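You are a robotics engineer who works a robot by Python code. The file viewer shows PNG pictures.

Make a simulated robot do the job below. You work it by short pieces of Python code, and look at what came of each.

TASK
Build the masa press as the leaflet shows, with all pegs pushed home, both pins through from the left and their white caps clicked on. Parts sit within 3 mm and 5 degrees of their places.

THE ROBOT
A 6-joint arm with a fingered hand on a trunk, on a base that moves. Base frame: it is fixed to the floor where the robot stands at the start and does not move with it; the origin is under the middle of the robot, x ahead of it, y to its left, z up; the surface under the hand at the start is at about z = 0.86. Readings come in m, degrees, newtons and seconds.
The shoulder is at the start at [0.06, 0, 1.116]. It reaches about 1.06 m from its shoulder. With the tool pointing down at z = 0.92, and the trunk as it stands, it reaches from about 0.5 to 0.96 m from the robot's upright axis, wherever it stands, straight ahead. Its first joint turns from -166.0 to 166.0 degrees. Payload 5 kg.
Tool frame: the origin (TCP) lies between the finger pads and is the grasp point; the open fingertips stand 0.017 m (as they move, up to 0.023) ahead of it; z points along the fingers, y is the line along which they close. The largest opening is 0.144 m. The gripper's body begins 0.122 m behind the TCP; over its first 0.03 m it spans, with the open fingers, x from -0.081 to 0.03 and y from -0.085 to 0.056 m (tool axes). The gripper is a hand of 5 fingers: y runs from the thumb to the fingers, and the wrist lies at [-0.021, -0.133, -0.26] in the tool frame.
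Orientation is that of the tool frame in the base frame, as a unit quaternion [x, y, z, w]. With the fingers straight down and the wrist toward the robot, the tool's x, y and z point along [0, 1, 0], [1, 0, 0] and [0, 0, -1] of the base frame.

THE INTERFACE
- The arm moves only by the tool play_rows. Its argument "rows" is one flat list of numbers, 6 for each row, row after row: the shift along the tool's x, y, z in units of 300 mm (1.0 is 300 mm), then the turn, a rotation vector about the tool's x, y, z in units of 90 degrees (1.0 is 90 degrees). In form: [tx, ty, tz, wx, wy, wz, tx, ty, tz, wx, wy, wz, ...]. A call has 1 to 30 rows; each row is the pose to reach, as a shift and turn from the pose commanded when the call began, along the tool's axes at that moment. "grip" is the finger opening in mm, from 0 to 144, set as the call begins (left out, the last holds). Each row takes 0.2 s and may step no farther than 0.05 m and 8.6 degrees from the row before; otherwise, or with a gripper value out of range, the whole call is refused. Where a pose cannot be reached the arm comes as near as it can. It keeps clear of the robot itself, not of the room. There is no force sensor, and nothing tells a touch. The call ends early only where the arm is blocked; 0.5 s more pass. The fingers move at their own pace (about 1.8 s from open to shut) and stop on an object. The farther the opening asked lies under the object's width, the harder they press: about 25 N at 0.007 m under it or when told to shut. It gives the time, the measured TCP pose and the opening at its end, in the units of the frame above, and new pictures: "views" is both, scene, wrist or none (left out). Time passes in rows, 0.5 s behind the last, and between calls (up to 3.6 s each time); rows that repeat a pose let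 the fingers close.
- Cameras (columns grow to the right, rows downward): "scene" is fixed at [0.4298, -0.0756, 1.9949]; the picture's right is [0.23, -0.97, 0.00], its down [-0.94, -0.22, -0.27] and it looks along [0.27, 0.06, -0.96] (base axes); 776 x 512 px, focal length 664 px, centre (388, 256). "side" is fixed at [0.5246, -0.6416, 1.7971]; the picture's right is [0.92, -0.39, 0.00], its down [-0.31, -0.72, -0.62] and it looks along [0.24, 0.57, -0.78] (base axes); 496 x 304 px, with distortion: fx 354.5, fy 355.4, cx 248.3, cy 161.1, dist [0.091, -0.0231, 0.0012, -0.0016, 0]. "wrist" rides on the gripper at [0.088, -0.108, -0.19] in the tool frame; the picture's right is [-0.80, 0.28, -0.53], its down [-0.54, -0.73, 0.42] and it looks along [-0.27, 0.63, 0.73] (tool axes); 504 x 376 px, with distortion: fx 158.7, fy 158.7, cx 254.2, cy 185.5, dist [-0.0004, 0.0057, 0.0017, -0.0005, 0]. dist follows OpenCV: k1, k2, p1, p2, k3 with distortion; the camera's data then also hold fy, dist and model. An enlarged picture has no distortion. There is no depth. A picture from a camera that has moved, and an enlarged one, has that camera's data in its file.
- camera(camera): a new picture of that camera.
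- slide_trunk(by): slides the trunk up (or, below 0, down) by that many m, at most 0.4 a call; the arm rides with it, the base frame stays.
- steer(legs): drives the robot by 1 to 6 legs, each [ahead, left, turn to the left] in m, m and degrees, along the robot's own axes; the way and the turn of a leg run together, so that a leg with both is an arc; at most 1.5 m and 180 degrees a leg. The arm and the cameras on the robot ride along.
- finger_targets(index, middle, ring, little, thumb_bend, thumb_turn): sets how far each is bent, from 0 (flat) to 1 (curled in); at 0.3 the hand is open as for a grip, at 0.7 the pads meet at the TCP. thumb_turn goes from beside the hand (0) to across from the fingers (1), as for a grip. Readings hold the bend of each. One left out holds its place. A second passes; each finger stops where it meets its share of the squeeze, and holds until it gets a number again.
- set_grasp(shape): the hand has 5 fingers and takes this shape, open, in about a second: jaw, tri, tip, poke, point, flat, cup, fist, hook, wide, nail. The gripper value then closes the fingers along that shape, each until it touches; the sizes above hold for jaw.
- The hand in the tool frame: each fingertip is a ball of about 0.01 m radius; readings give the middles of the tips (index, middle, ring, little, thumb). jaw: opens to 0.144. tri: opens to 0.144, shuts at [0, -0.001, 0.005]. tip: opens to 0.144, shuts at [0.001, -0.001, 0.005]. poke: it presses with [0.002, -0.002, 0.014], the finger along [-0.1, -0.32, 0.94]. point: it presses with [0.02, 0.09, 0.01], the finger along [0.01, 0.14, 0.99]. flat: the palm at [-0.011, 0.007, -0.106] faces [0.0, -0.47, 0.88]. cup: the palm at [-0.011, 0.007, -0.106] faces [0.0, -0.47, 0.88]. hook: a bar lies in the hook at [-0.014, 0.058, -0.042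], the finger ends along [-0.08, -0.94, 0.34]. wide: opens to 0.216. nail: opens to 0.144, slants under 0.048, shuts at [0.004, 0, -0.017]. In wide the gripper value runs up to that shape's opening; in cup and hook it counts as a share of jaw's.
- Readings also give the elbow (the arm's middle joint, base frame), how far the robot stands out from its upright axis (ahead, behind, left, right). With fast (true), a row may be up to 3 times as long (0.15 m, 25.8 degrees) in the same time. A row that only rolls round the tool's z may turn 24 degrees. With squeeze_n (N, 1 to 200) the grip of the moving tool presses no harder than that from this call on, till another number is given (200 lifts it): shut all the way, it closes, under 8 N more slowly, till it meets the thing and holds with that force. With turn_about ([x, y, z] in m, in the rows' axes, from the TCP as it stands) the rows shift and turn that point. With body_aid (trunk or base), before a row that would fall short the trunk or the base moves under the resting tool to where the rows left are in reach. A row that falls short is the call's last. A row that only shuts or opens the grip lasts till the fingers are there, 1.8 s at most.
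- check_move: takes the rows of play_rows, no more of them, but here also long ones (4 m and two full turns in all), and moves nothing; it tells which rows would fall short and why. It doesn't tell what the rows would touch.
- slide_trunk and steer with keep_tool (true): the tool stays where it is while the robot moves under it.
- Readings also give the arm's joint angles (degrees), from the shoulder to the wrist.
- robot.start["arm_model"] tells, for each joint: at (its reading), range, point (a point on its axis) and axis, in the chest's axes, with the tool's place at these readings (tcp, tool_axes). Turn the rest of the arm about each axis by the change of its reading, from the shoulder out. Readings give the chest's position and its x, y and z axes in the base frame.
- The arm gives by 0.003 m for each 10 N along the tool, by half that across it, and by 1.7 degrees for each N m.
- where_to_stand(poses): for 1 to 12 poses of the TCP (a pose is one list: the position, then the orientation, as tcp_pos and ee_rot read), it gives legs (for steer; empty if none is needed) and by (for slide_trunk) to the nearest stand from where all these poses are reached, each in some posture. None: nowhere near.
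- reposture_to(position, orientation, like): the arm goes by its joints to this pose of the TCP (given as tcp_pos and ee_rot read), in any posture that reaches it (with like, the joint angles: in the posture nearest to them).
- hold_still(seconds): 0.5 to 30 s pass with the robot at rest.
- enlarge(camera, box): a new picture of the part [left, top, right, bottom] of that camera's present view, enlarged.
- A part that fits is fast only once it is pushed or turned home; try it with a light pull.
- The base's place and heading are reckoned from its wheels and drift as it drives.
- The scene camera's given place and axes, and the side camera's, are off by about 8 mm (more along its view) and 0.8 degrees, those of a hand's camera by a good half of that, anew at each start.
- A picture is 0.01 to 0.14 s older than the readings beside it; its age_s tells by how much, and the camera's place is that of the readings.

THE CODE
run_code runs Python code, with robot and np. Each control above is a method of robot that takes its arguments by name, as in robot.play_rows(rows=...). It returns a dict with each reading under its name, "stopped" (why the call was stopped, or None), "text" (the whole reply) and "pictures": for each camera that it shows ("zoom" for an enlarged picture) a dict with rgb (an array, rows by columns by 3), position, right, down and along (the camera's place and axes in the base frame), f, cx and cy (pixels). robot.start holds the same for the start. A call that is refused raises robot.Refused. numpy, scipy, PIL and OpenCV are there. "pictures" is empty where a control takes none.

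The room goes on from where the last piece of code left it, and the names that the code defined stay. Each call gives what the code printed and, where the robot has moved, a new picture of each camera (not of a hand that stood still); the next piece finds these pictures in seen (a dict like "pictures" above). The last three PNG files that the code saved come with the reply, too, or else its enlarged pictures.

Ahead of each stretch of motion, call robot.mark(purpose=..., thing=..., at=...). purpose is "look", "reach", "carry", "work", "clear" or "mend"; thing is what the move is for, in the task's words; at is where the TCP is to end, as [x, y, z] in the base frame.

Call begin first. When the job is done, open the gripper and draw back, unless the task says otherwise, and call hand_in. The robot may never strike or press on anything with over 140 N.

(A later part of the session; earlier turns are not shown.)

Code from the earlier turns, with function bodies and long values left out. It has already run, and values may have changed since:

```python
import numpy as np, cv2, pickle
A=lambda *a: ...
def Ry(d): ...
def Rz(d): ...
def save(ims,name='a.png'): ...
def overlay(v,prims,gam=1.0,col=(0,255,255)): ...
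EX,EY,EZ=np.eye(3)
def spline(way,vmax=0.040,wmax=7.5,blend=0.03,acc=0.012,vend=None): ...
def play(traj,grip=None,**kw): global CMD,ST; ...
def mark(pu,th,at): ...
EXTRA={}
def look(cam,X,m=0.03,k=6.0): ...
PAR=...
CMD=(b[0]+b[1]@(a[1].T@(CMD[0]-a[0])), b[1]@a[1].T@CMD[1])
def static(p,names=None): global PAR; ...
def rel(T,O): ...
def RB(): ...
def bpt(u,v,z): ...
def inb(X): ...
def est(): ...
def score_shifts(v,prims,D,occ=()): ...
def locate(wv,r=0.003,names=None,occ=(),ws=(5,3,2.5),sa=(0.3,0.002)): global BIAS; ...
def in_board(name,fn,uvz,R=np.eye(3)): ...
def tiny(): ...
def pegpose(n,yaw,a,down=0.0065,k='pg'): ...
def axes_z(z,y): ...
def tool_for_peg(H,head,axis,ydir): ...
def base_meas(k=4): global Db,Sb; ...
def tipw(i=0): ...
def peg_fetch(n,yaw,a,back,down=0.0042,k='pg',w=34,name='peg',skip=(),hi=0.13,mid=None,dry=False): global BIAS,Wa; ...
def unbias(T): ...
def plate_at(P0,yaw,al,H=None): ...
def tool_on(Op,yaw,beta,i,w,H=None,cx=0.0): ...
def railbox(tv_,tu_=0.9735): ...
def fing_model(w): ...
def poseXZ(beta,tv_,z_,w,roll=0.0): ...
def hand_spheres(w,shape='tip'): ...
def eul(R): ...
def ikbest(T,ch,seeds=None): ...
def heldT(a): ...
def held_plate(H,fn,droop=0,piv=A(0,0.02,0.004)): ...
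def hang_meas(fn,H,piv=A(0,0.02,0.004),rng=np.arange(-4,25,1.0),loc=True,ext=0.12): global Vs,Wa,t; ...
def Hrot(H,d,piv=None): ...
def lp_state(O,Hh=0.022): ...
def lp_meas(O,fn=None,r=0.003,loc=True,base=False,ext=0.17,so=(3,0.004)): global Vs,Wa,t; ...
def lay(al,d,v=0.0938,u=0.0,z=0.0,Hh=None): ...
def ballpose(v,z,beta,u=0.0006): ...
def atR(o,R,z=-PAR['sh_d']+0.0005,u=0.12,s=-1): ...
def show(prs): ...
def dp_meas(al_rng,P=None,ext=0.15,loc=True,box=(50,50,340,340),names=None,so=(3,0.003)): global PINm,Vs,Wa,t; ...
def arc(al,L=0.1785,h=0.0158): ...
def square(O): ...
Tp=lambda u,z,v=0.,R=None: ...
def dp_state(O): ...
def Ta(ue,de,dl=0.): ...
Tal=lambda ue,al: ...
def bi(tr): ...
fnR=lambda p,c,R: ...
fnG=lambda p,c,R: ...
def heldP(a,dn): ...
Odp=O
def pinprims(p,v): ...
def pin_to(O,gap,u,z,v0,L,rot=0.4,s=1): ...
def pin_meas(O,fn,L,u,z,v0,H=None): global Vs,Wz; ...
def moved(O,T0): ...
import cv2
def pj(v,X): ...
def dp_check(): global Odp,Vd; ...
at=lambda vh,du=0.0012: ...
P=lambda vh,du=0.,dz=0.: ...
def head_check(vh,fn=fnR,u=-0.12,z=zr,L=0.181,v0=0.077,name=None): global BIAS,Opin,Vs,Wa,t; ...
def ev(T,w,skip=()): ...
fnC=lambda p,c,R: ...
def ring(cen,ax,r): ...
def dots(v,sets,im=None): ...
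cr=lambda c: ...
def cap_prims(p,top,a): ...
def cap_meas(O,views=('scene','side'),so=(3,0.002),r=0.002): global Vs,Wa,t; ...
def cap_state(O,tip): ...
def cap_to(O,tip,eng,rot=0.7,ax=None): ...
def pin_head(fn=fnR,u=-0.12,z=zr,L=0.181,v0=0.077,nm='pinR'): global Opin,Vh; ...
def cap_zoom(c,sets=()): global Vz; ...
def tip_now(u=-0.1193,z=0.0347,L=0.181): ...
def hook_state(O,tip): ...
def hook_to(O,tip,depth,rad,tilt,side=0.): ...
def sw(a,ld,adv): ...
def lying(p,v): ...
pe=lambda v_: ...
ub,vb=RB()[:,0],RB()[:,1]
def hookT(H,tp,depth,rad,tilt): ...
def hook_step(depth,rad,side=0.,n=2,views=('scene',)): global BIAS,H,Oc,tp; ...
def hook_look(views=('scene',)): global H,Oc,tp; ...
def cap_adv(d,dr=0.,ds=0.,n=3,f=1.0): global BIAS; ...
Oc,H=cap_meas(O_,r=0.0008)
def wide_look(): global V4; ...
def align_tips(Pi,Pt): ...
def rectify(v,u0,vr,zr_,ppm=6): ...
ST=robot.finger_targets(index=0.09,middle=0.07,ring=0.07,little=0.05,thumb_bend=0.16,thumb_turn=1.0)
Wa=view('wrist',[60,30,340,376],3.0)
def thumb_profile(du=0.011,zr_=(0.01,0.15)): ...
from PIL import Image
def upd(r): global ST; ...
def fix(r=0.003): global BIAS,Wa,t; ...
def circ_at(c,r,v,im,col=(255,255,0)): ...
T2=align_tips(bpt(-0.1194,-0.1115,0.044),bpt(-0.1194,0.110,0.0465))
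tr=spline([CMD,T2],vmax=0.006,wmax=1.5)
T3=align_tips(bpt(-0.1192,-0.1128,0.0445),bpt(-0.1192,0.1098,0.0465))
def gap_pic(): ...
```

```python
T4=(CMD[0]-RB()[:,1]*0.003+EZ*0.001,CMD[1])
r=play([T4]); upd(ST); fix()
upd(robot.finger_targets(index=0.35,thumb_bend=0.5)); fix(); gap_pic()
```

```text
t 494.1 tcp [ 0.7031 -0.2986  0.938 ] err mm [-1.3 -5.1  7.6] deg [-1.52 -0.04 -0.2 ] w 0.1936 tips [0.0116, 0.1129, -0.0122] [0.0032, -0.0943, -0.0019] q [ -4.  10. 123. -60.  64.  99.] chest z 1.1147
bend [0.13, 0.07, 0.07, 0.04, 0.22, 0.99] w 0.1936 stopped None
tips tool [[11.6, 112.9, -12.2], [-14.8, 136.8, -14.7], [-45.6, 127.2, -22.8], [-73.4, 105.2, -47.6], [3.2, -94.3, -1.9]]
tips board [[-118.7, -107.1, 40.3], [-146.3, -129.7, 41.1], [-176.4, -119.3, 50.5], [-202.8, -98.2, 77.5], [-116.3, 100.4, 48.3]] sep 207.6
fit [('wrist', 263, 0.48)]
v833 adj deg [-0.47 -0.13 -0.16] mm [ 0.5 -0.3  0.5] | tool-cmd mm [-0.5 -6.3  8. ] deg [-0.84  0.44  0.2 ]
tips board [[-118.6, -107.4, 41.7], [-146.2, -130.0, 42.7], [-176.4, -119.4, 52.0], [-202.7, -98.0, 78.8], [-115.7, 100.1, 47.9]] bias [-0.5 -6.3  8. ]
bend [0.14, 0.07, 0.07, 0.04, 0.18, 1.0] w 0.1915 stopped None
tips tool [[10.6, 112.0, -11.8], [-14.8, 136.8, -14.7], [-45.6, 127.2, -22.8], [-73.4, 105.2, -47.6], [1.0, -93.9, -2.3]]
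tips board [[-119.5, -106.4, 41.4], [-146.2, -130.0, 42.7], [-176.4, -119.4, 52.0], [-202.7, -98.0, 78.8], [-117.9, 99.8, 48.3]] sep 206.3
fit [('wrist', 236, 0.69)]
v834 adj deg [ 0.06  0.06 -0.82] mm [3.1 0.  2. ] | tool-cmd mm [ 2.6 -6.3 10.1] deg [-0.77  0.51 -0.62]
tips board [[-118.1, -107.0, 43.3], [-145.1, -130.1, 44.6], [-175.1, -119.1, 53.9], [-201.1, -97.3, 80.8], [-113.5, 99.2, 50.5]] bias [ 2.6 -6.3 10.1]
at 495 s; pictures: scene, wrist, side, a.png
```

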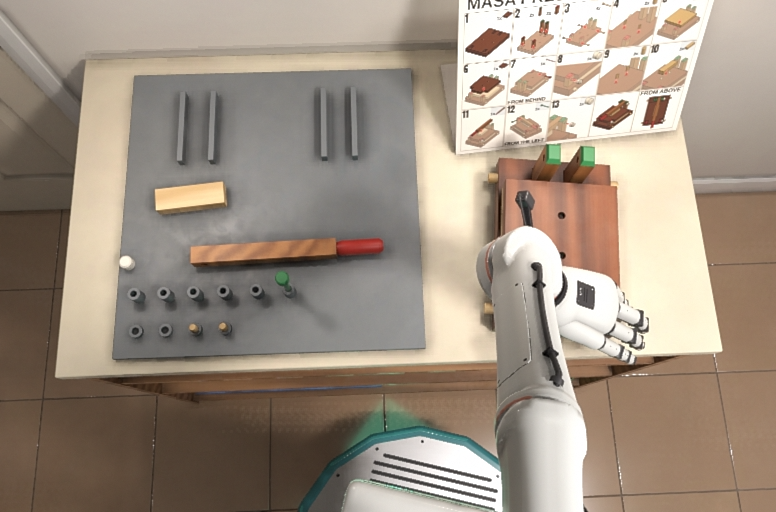

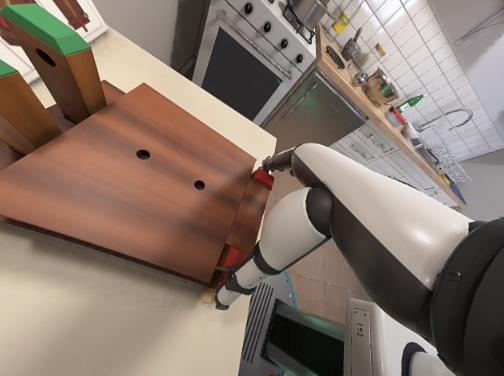

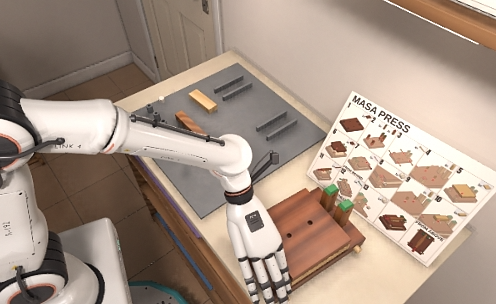

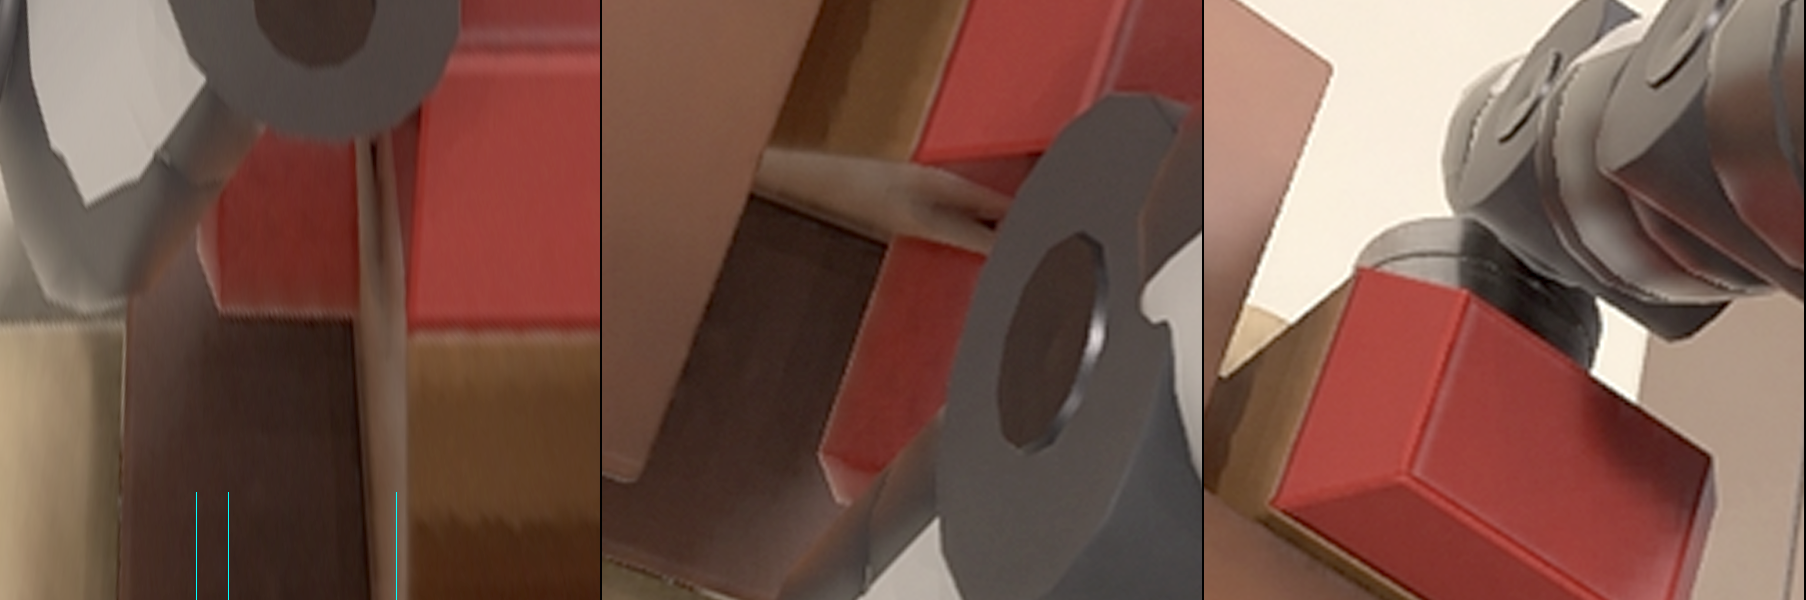

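```python
mark('clear','red pin and white cap',est()[0])
upd(robot.finger_targets(index=0.05,thumb_bend=0.12))
base_meas(); fix(); gap_pic()
```

```text
bend [0.05, 0.07, 0.07, 0.04, 0.2, 0.96] w 0.2185 stopped None
tips tool [[15.4, 128.9, -25.7], [-14.8, 136.8, -14.7], [-45.6, 127.2, -22.8], [-73.4, 105.2, -47.6], [2.5, -103.0, -4.8]]
tips board [[-114.3, -125.2, 55.7], [-145.1, -130.1, 44.6], [-175.1, -119.1, 53.9], [-201.1, -97.3, 80.8], [-111.3, 108.0, 53.7]] sep 233.2
base moved mm,mm,deg [ 0.07  0.18 -0.1 ]
fit [('wrist', 272, 0.54)]
v839 adj deg [ 0.13  0.34 -0.46] mm [1.6 0.4 1.6] | tool-cmd mm [ 0.2 -3.2  5.2] deg [-0.6   0.57 -0.54]
tips board [[-115.9, -122.2, 50.4], [-146.6, -127.2, 39.3], [-176.7, -116.3, 48.6], [-202.7, -94.7, 75.6], [-113.6, 111.0, 49.1]] bias [ 0.2 -3.2  5.2]
at 497 s; pictures: scene, wrist, side, a.png
```

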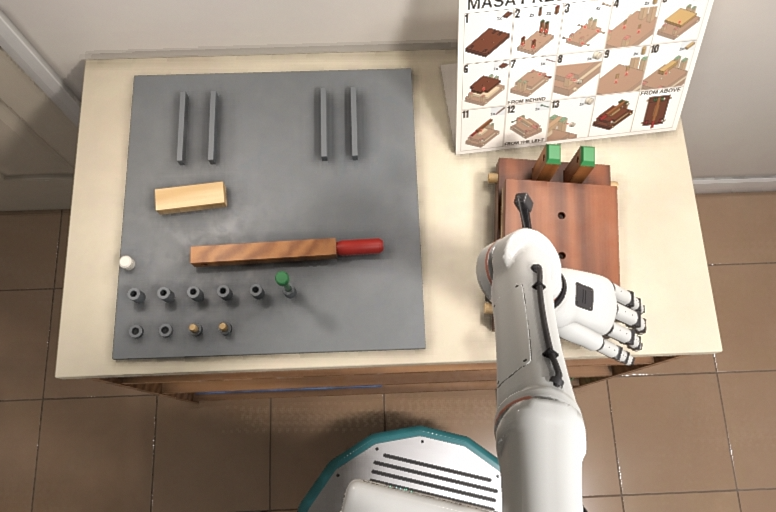

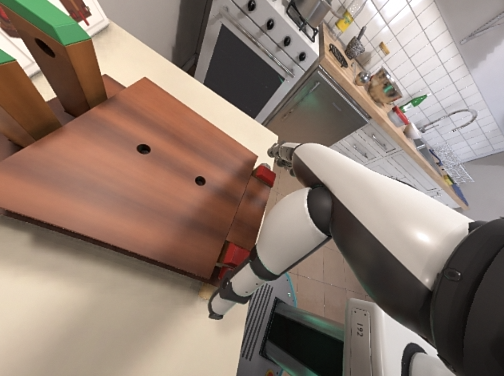

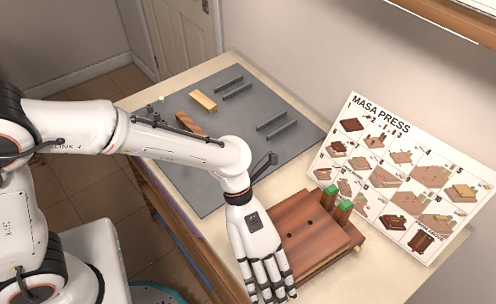

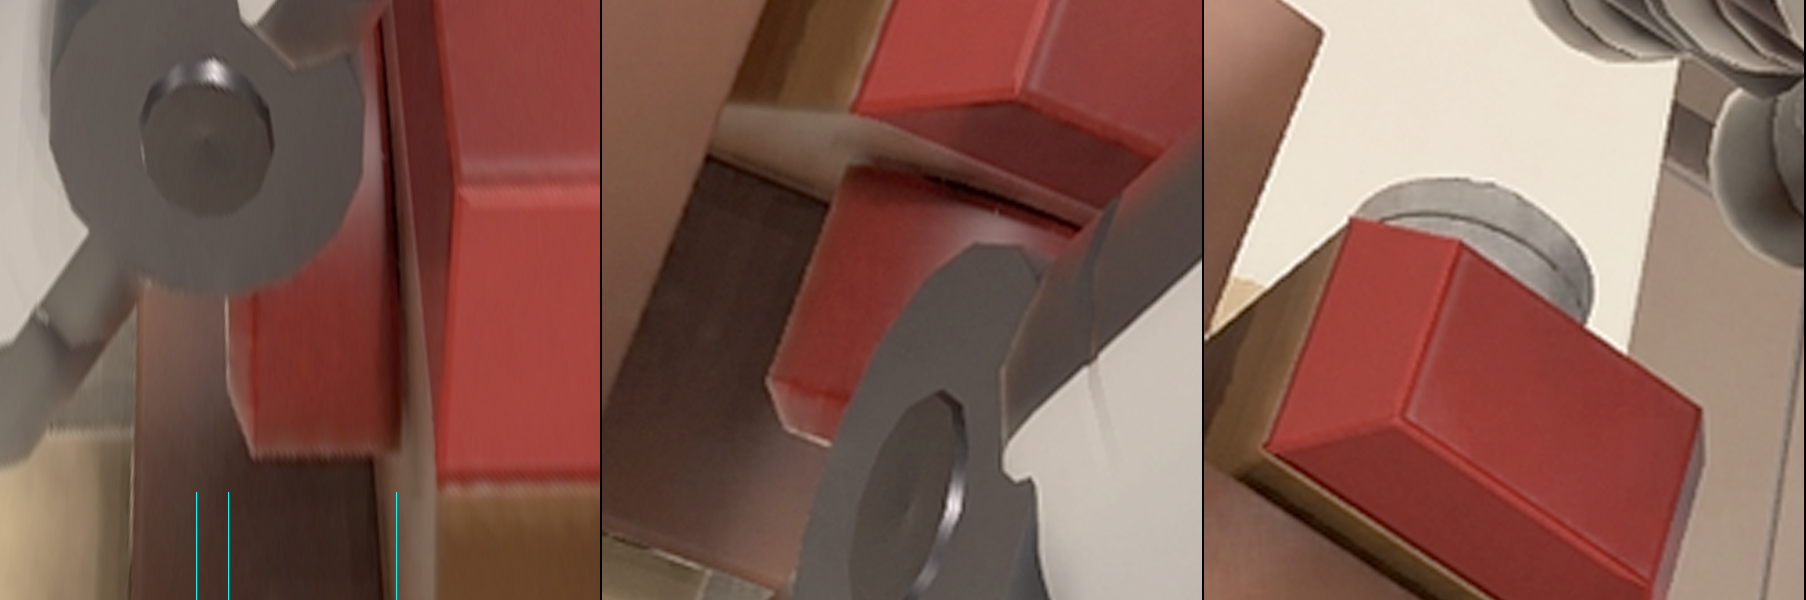

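```python
dp_check(); fix()
print('Oc board',inb(Oc[0])*1000, RB().T@Oc[1][:,2])
Wz=look('wrist',bpt(-0.12,-0.085,0.04),0.035,k=6)
tt=locate([Wa,Wz],r=0.001,names=[k for k in ['base']+list(EXTRA) if k not in('capR','pinR')])
ims=[]
vv=Wz.around(bpt(-0.12,-0.088,0.042),0.02,800); im=(255*(vv.rgb/255.)**0.8).astype(np.uint8)
im=overlay(vv,static(PAR,[k for k in ['base']+list(EXTRA) if k not in('capR','pinR')]),0.8)
sets=[(ring(bpt(-0.1194,ve+0.003,0.0342),vb,0.011),c) for ve,c in((-0.097,(255,0,0)),(-0.099,(0,160,0)),(-0.101,(0,0,255)))]
save([dots(vv,sets,im.copy()),vv.rgb],'a.png')
```

```text
coarse [-2.   2.  -0.7]
fit [('scene', 230, 0.51), ('side', 382, 0.38)]
base moved mm/deg [ 0.01 -0.15  0.12]
part d: deg [-0.18 -0.18  0.14] mm [-1.2 -0.2  0.7] sd [0.12 0.14 0.05] [0.09 0.06 0.16]
DP [-1.2  0.8 47.9] [-0.09 -0.01 -0.16]
fit [('wrist', 285, 0.41)]
v844 adj deg [-0.33 -0.19  0.59] mm [-2.9 -0.2 -0.8] | tool-cmd mm [-2.7 -3.4  4.4] deg [-0.93  0.37  0.05]
tips board [[-117.7, -121.4, 50.5], [-148.4, -126.7, 39.3], [-178.5, -116.0, 48.5], [-204.8, -94.4, 75.3], [-117.3, 111.8, 47.7]] bias [-2.7 -3.4  4.4]
Oc board [-119.6889  -96.9539   33.7305] [0.0064 1.     0.0013]
fit [('wrist', 276, 0.43), ('wrist', 32, 0.68)]
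v844 adj deg [-0.33 -0.15  0.59] mm [-2.9 -0.2 -0.7] | tool-cmd mm [-2.6 -3.4  4.5] deg [-0.93  0.41  0.05]
at 497 s; pictures: a.png
```

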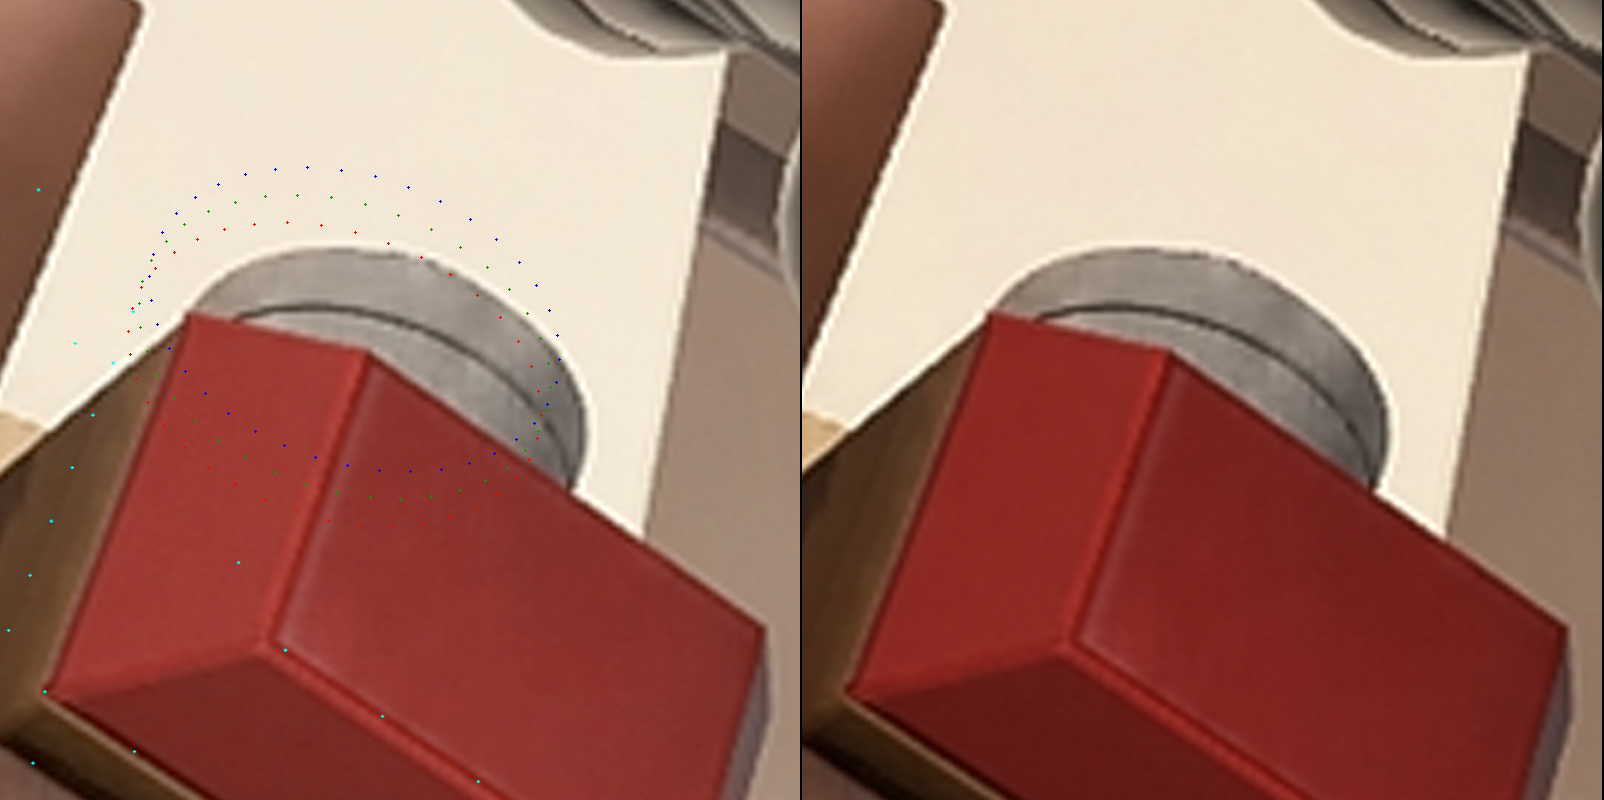

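```python
save([overlay(Vd[0],static(PAR),0.8)],'s1.png'); save([overlay(Vd[1],static(PAR),0.8)],'s2.png'); save([overlay(Wa,static(PAR),0.8)],'s3.png')
```

```text
at 497 s; pictures: s1.png, s2.png, s3.png
```

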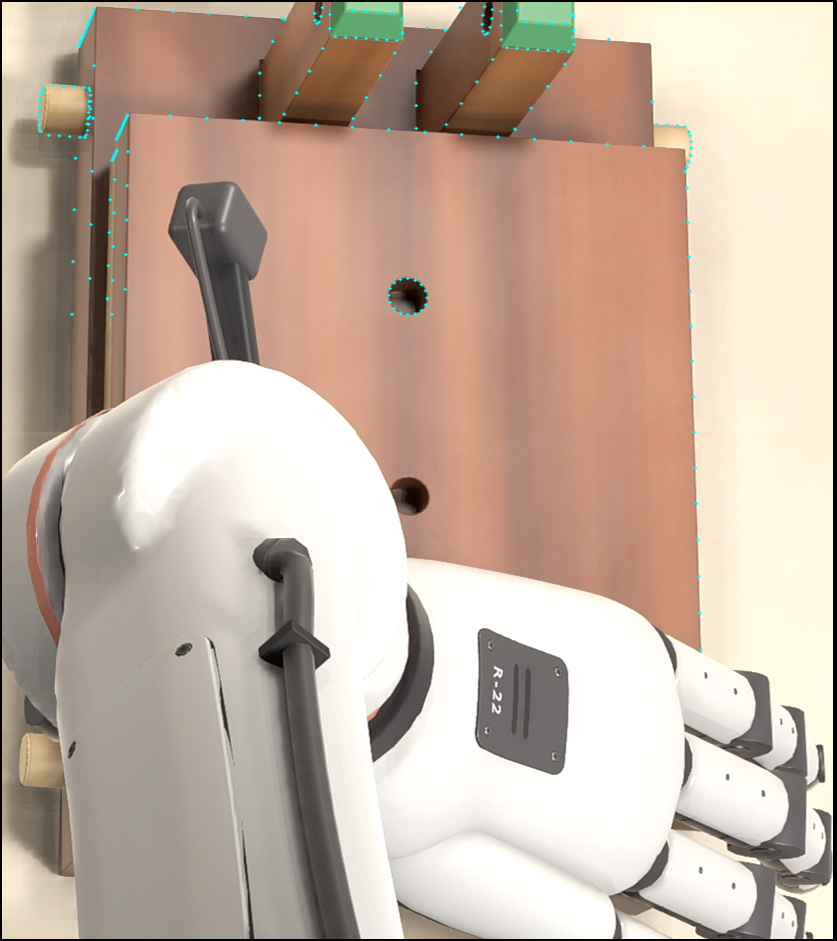

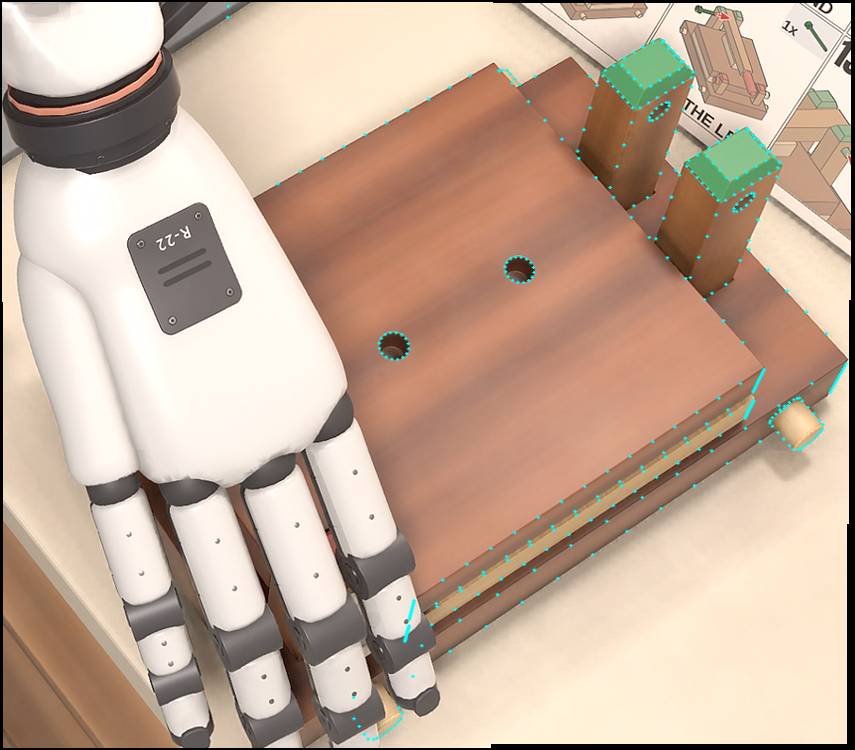

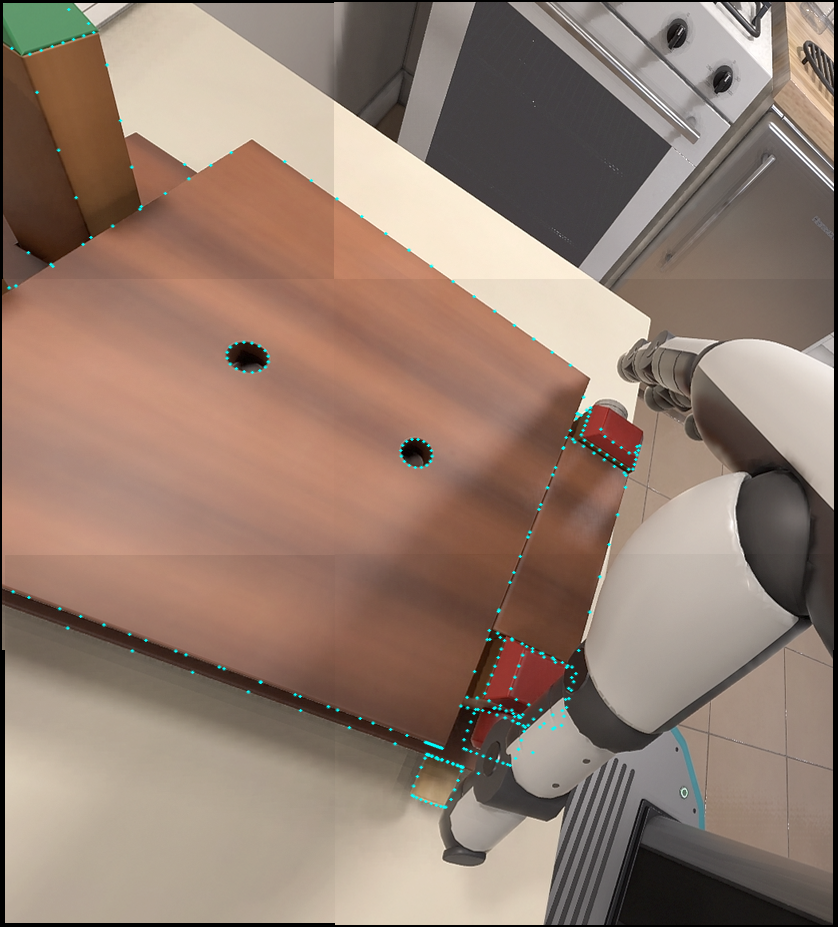

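```python
fnPR=EXTRA['postRR'].__defaults__[0]; fnPG=EXTRA['postGR'].__defaults__[0]
def post_pose(u,v,th,dv=0,du=0): R=Ry(th); return A(u+du,v+dv,-0.015)+R@A(0,0,-0.015),R
def post_lean(nm,fn,u,v,views):
    best=[]; others=static(PAR,[k for k in ['base']+list(EXTRA) if k not in(nm,'capR','pinR')])
    a=np.arange(-0.0012,0.00121,0.0003); D=np.array([vb*x for x in a])
    for th in np.arange(-4,4.1,0.25):
        c,R=post_pose(u,v,th); s=sum(score_shifts(w,fn(PAR,bpt(*c),RB()@R),D,others) for w in views); best.append((s.max(),th,a[s.argmax()]))
    best.sort(reverse=True); _,th,dv=best[0]; print(nm,[np.round(b,4).tolist() for b in best[:3]]); in_board(nm,fn,*post_pose(u,v,th,dv)); return th
WL=look('wrist',bpt(-0.12,0.07,0.045),0.035,k=6)
post_lean('postRR',fnPR,-0.12,-0.065,[Wz]); post_lean('postRL',fnPR,-0.12,0.065,[WL])
nms=[k for k in ['base']+list(EXTRA) if k not in('capR','pinR')]
vv=Wz.around(bpt(-0.122,-0.088,0.042),0.02,700); im=overlay(vv,static(PAR,nms),0.8)
sets=[(ring(bpt(-0.1222,ve+0.003,0.0342),vb,0.011),c) for ve,c in((-0.097,(255,0,0)),(-0.099,(0,160,0)),(-0.101,(0,0,255)))]
save([dots(vv,sets,im.copy()),overlay(WL.around(bpt(-0.12,0.07,0.045),0.03,700),static(PAR,nms),0.8)],'a.png')
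```

```text
postRR [[15.3484, -2.75, 0.0009], [15.3438, -2.5, 0.0009], [15.0238, -2.25, 0.0006]]
postRL [[18.0525, 0.5, -0.0], [17.4621, 0.75, -0.0], [16.2852, 0.25, -0.0]]
at 497 s; pictures: a.png
```

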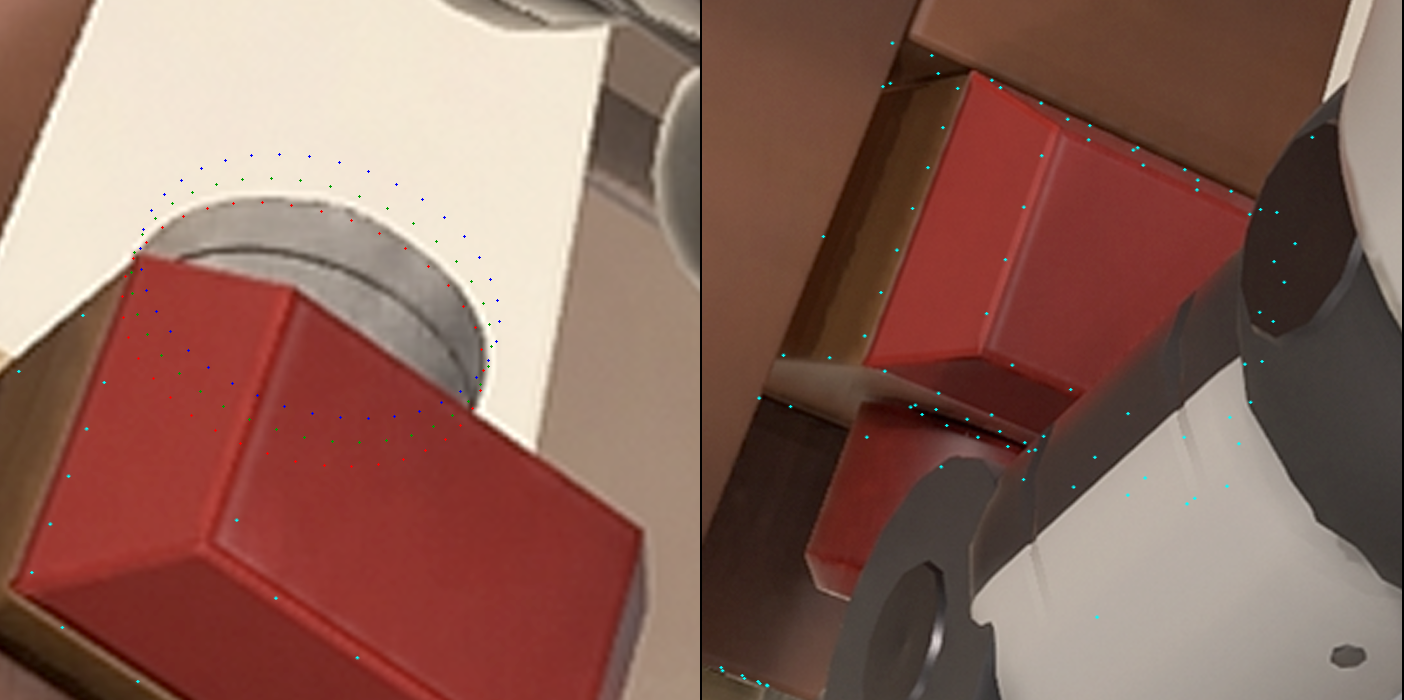

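```python
in_board('postRR',fnPR,*post_pose(-0.12,-0.065,-2.3)); in_board('postRL',fnPR,*post_pose(-0.12,0.065,-0.3))
def shift(d): return (CMD[0]+A(d),CMD[1])
d=bpt(-0.1222,-0.0875,0.0615)-tipw(0)
Tm=shift(A(0,0,0.014)+0.2*A(d[0],d[1],0)); Te=shift(d)
tr=spline([CMD,Tm,shift(d+A(0,0,0.003)-0.15*A(d[0],d[1],0)),Te],vmax=0.012,blend=0.006,acc=0.006); print(len(tr),d)
mark('reach','white cap on the red pin, for a light pull',Te[0]); play(tr); upd(ST); fix()
def capview(nm='a.png'):
    global Wz
    Wz=look('wrist',bpt(-0.122,-0.085,0.045),0.035,k=6); vv=Wz.around(bpt(-0.122,-0.088,0.046),0.024,600)
    sets=[(ring(bpt(-0.1222,ve+0.003,0.0342),vb,0.011),c) for ve,c in((-0.097,(255,0,0)),(-0.099,(0,160,0)),(-0.101,(0,0,255)))]
    Sz=look('side',bpt(-0.122,-0.085,0.045),0.04,k=6).around(bpt(-0.122,-0.088,0.04),0.035,600)
    im=dots(vv,sets,overlay(vv,static(PAR,nms),0.8).copy()); save([im,dots(Sz,sets)],nm); return vv.rgb
cv0=capview()
```

```text
5 [-0.0099  0.0327  0.011 ]
t 498.1 tcp [ 0.6924 -0.2645  0.9455] err mm [-2.1 -3.7  4.2] deg [-0.73  0.22 -0.08] w 0.2179 tips [0.0154, 0.1289, -0.0257] [0.0015, -0.1022, -0.005] q [ -9.   8. 124. -58.  68.  99.] chest z 1.1147
bend [0.05, 0.07, 0.07, 0.04, 0.2, 0.96] w 0.2179 stopped None
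tips tool [[15.4, 128.9, -25.7], [-14.8, 136.8, -14.7], [-45.6, 127.2, -22.8], [-73.4, 105.2, -47.6], [1.5, -102.2, -5.0]]
tips board [[-122.2, -87.5, 61.5], [-152.9, -92.8, 50.3], [-183.0, -82.1, 59.6], [-209.3, -60.5, 86.4], [-122.9, 144.9, 58.9]] sep 232.4
fit [('wrist', 374, 0.4)]
v847 adj deg [-0.13 -0.24 -0.05] mm [ 0.3  0.1 -0.6] | tool-cmd mm [-2.4 -3.3  3.9] deg [-1.07  0.18 -0.01]
tips board [[-122.1, -87.4, 61.3], [-152.8, -92.7, 50.0], [-182.9, -81.9, 59.1], [-209.2, -60.3, 85.8], [-122.5, 145.0, 58.0]] bias [-2.4 -3.3  3.9]
at 498 s; pictures: scene, wrist, side, a.png
```

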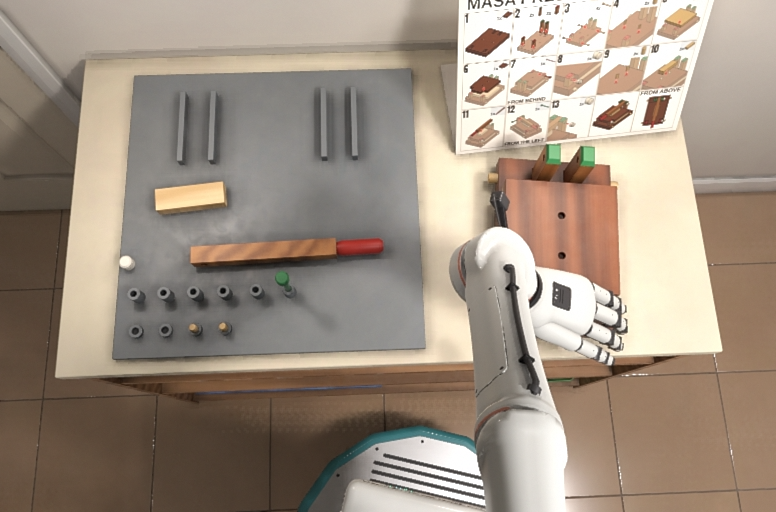

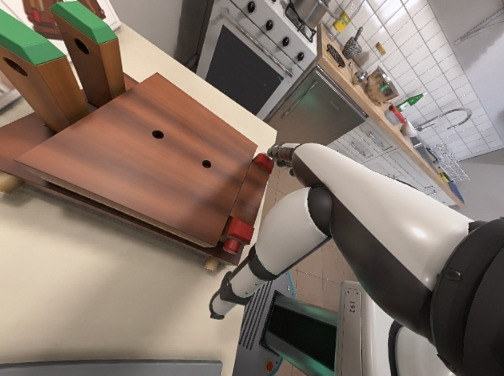

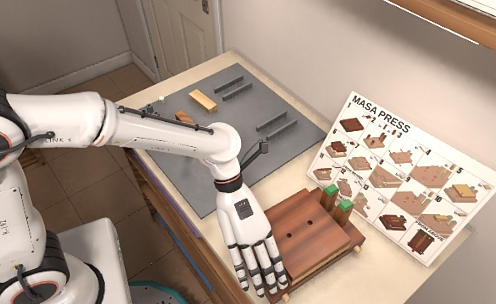

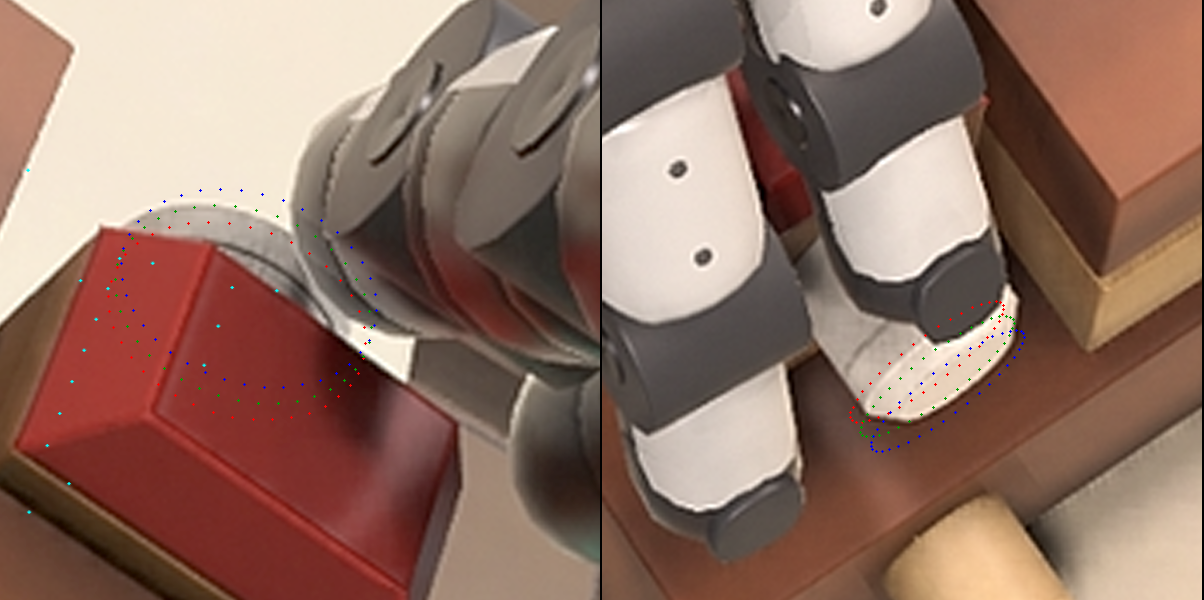

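```python
def sidecap(): return look('side',bpt(-0.122,-0.085,0.04),0.04,k=6).around(bpt(-0.121,-0.092,0.036),0.022,500).rgb
s0=sidecap()
d=bpt(-0.121,-0.0878,0.0555)-tipw(0); Ta_=shift(d); Tb_=shift(d-vb*0.005)
mark('work','light pull on the white cap',Tb_[0])
play([shift(d*0.6),Ta_]); upd(ST); fix(); s1=sidecap()
play([shift(-vb*0.0025),shift(-vb*0.005)]); upd(ST); fix(); s2=sidecap()
save([s0,s1,s2],'b.png'); cv1=capview()
```

```text
t 499.0 tcp [ 0.6924 -0.2645  0.9387] err mm [-3.2 -3.5  3.2] deg [-0.74  0.33 -0.08] w 0.2183 tips [0.0151, 0.1299, -0.0269] [0.0015, -0.1022, -0.005] q [ -9.   9. 124. -58.  67. 100.] chest z 1.1147
bend [0.05, 0.07, 0.07, 0.04, 0.2, 0.96] w 0.2183 stopped None
tips tool [[15.1, 129.9, -26.9], [-14.8, 136.8, -14.7], [-45.6, 127.2, -22.8], [-73.4, 105.2, -47.6], [1.5, -102.2, -5.0]]
tips board [[-121.4, -88.9, 56.6], [-151.7, -93.1, 44.2], [-181.8, -82.3, 53.3], [-208.1, -60.7, 80.0], [-121.4, 144.6, 52.2]] sep 233.5
fit [('wrist', 368, 0.41)]
v851 adj deg [0.06 0.05 0.05] mm [-0.5  0.5 -0.2] | tool-cmd mm [-2.9 -2.7  3.7] deg [-1.01  0.23  0.04]
tips board [[-121.7, -88.3, 56.3], [-152.0, -92.5, 43.9], [-182.1, -81.8, 53.1], [-208.5, -60.2, 79.7], [-121.9, 145.2, 52.2]] bias [-2.9 -2.7  3.7]
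t 499.9 tcp [ 0.695  -0.2702  0.9381] err mm [-1.5 -4.3  2.6] deg [-0.62  0.23 -0.2 ] w 0.2183 tips [0.0151, 0.1299, -0.0269] [0.0015, -0.1022, -0.005] q [ -8.   9. 124. -58.  66.  99.] chest z 1.1147
bend [0.05, 0.07, 0.07, 0.04, 0.2, 0.96] w 0.2183 stopped None
tips tool [[15.1, 129.9, -26.9], [-14.8, 136.8, -14.7], [-45.6, 127.2, -22.8], [-73.4, 105.2, -47.6], [1.5, -102.2, -5.0]]
tips board [[-121.7, -93.3, 56.3], [-152.0, -97.5, 43.9], [-182.1, -86.8, 53.1], [-208.5, -65.2, 79.7], [-121.9, 140.2, 52.2]] sep 233.5
fit [('wrist', 361, 0.43)]
v853 adj deg [0.12 0.01 0.02] mm [ 0.1  0.1 -0.2] | tool-cmd mm [-2.8 -2.7  3.5] deg [-0.89  0.23  0.06]
tips board [[-121.5, -93.2, 55.8], [-151.8, -97.5, 43.4], [-182.0, -86.8, 52.6], [-208.3, -65.2, 79.3], [-121.8, 140.3, 52.2]] bias [-2.8 -2.7  3.5]
at 500 s; pictures: scene, wrist, side, b.png, a.png
```

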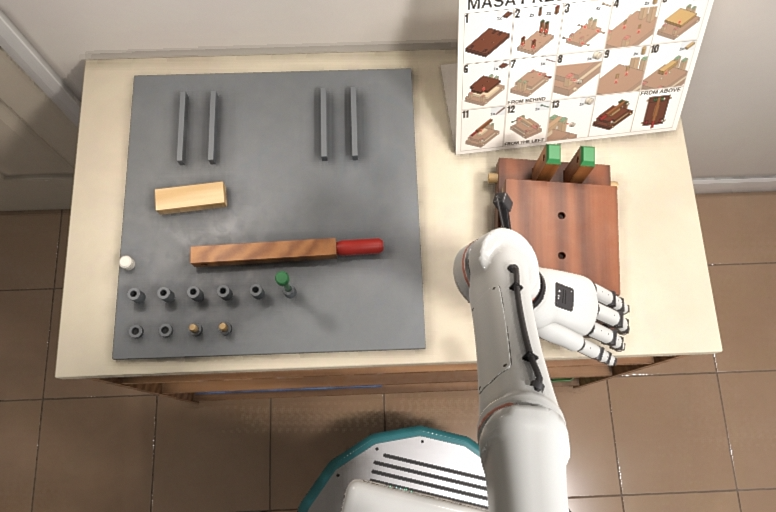

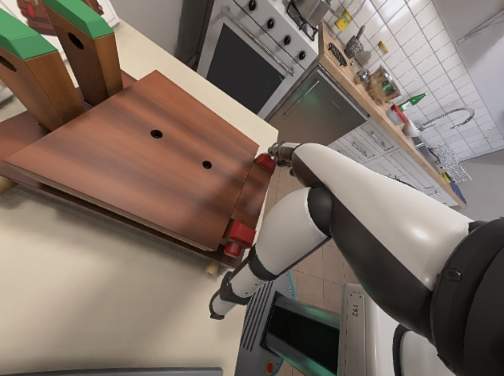

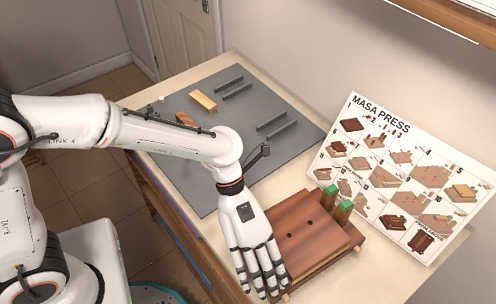

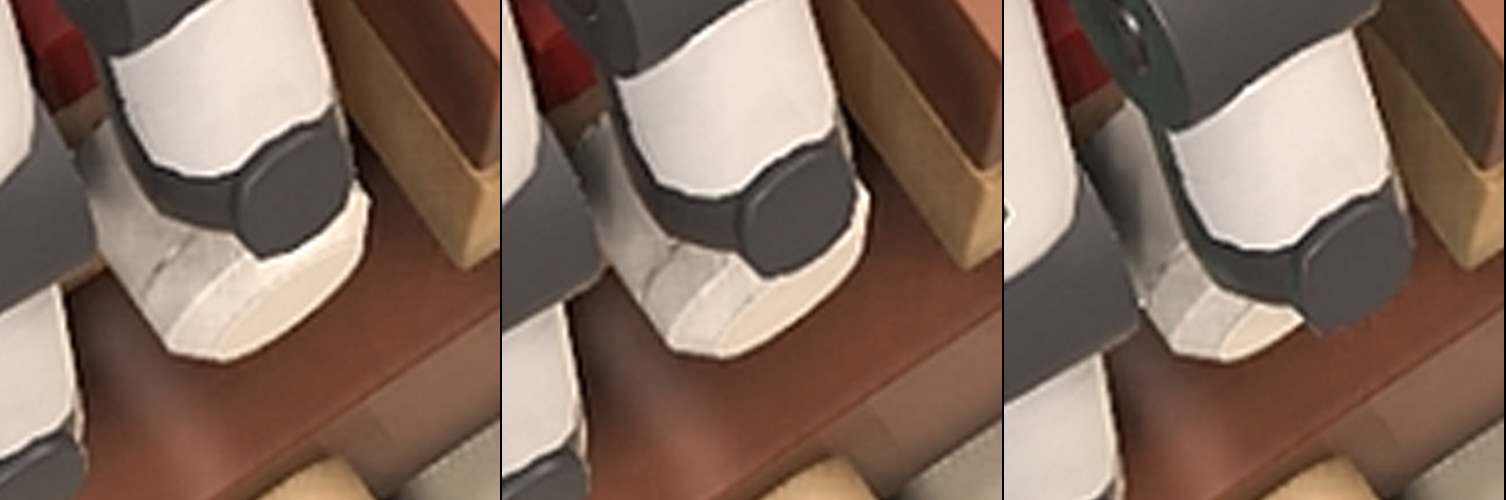

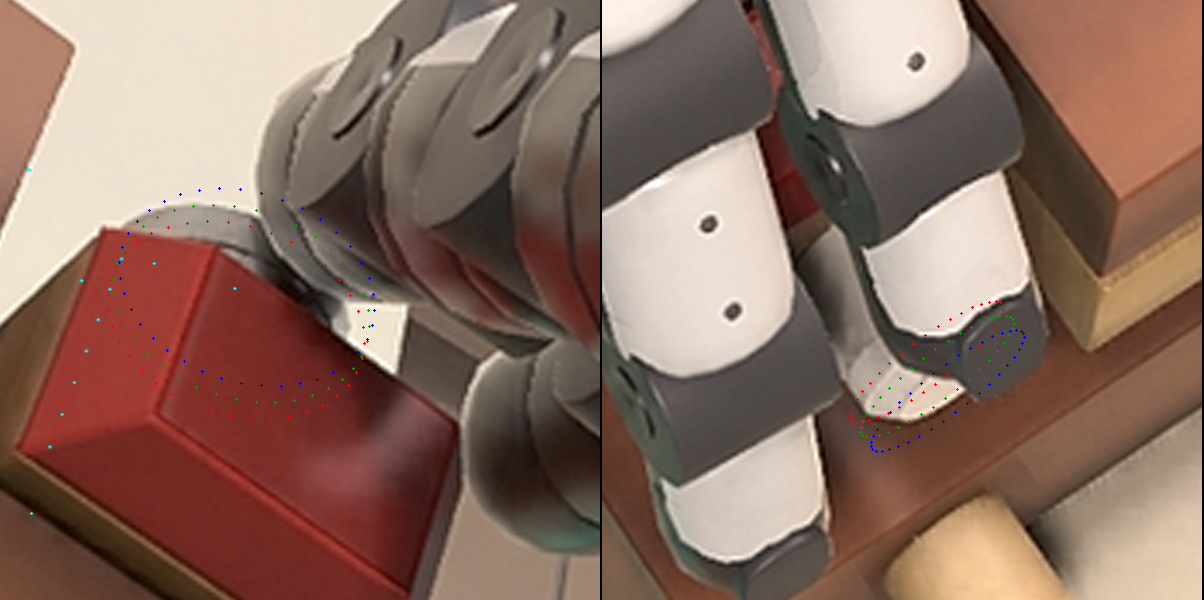

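```python
Sv=look('side',bpt(-0.122,-0.085,0.04),0.04,k=6).around(bpt(-0.121,-0.092,0.036),0.022,500)
for p in [(-0.1221,-0.0874,0.0613),(-0.1217,-0.0883,0.0563),(-0.1215,-0.0932,0.0558)]:
    print(pj(Sv,bpt(*p)[None]+(-vb*0.008-EZ*0.002)).round(1))
import cv2
def trk(a,b,box):
    x0,y0,x1,y1=box; r=cv2.matchTemplate(b,a[y0:y1,x0:x1],cv2.TM_CCOEFF_NORMED); iy,ix=np.unravel_index(r.argmax(),r.shape); return ix-x0,iy-y0,r.max().round(3)
print('finger',trk(s0,s1,(130,90,340,230)),trk(s1,s2,(130,110,340,240)))
print('cap',trk(s0,s1,(150,325,260,385)),trk(s1,s2,(150,335,250,385)),trk(s0,s2,(150,335,250,385)))
tiny()
```

```text
[[284.  194.7]]
[[289.3 221.6]]
[[324.4 270.2]]
finger (np.int64(3), np.int64(20), np.float32(0.995)) (np.int64(51), np.int64(53), np.float32(0.991))
cap (np.int64(-1), np.int64(-3), np.float32(0.996)) (np.int64(2), np.int64(4), np.float32(0.995)) (np.int64(0), np.int64(0), np.float32(0.997))
at 500 s; pictures: none, as the robot has not moved
```

```python
hN=Odp[0]+Odp[1]@A(-0.035,0,0); hF=Odp[0]+Odp[1]@A(0.035,0,0); print(inb(hN)*1000,inb(hF)*1000)
for n,yaw in(('d3',8),('d4',8)):
    pg,Rg=pegpose(n,yaw,20,0.0045,'dw'); print(n,pg,ev((pg,Rg),0.034,skip=(n,)))
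pg,Rg=pegpose('d4',8,20,0.0045,'dw'); O0=(A(PAR['d4_x'],PAR['d4_y'],PAR['dw_z']),axes_z(-EZ,Rg[:,1])); Hd=rel((pg,Rg),O0)
for nm,h in(('near',hN),('far',hF)):
    for yaw in(-70,-55,-40,-25,-10,8):
        T=tool_for_peg(Hd,h+[0,0,0.020],-EZ,Rz(yaw)@EX); print(nm,yaw,ev(T,0.030))
```

```text
[-36.1927   0.8586  47.8593] [33.8072  0.7533 47.877 ]
d3 [0.545  0.2835 0.8955] m61 [-74  35  95 -69  73  68] ok hand holders 3 arm mat 227
d4 [0.558  0.2351 0.8955] m52 [-71  30 104 -70  68  72] ok hand holders 3 arm d3 220
near -70 m62 [ -8  28  94 -68  87  64] ok hand dpB 5 arm postGL 195
near -55 m54 [ -8  23 103 -69  74  62] ok hand dpB 5 arm postGL 215
near -40 m46 [ -8  17 110 -70  61  59] ok hand dpB 5 arm postRL 214
near -25 m39 [ -6  12 117 -70  47  55] ok hand dpB 5 arm postRL 208
near -10 m34 [ -3   8 123 -69  32  49] ok hand dpB 5 arm postRL 204
near 8 m20 [  3   5 127 -54  14  25] ok hand dpB 5 arm postRL 203
far -70 m70 [ -8  39  77 -69  94  57] ok hand dpB 5 arm postGL 177
far -55 m70 [ -8  33  87 -68  79  56] ok hand dpB 5 arm postGL 187
far -40 m61 [ -8  27  96 -68  64  54] ok hand postGR 2 arm postGL 199
far -25 m53 [ -6  22 104 -67  49  50] ok hand postGR 1 arm postGL 211
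far -10 m47 [ -4  18 110 -65  34  43] ok hand postGL 2 arm postRL 207
far 8 m25 [  1  15 114 -48  17  19] ok hand postGL 3 arm postRL 201
at 500 s; pictures: none, as the robot has not moved
```

```python
Tu=shift(A(-0.005,0.02,0.10))
tr=spline([CMD,shift(A(0,0,0.03)),Tu],vmax=0.035,acc=0.012,blend=0.02)
mark('clear','white cap on the red pin',Tu[0]); play(tr)
upd(robot.set_grasp(shape='tip'))
peg_fetch('d4',8,20,[CMD],down=0.0045,k='dw',w=34,name='dowel',skip=('d4',),hi=0.12,mid=(0.63,0.0,1.10),dry=True)
```

```text
t 501.4 tcp [ 0.6886 -0.2491  1.0389] err mm [-2.9 -3.2  3.4] deg [-0.73  0.23 -0.2 ] w 0.2182 tips [0.0148, 0.1286, -0.0248] [0.0021, -0.1023, -0.005] q [-11.  -0. 118. -58.  82.  86.] chest z 1.1146
bend [0.3, 0.92, 0.92, 0.92, 0.3, 0.98] w 0.1362 stopped None
tips tool [[0.1, 81.9, 3.9], [-12.7, -6.4, -64.9], [-36.0, -10.2, -72.2], [-52.2, -13.0, -78.7], [0.4, -83.1, 3.0]]
tips board [[-135.6, -21.7, 129.0], [-142.9, 61.6, 204.6], [-165.9, 66.1, 212.4], [-181.9, 69.3, 219.3], [-125.8, 142.5, 142.7]] sep 165.0
rows 19 | hand [('holders', 16, 18), ('mat', 33, 18)] | held [] | ik bad [] | q end [-71.  28. 104. -69.  70.  69.] max dq [6. 4. 2. 1. 4. 4.] min|q5| 70.0
at 502 s; pictures: scene, wrist, side
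```

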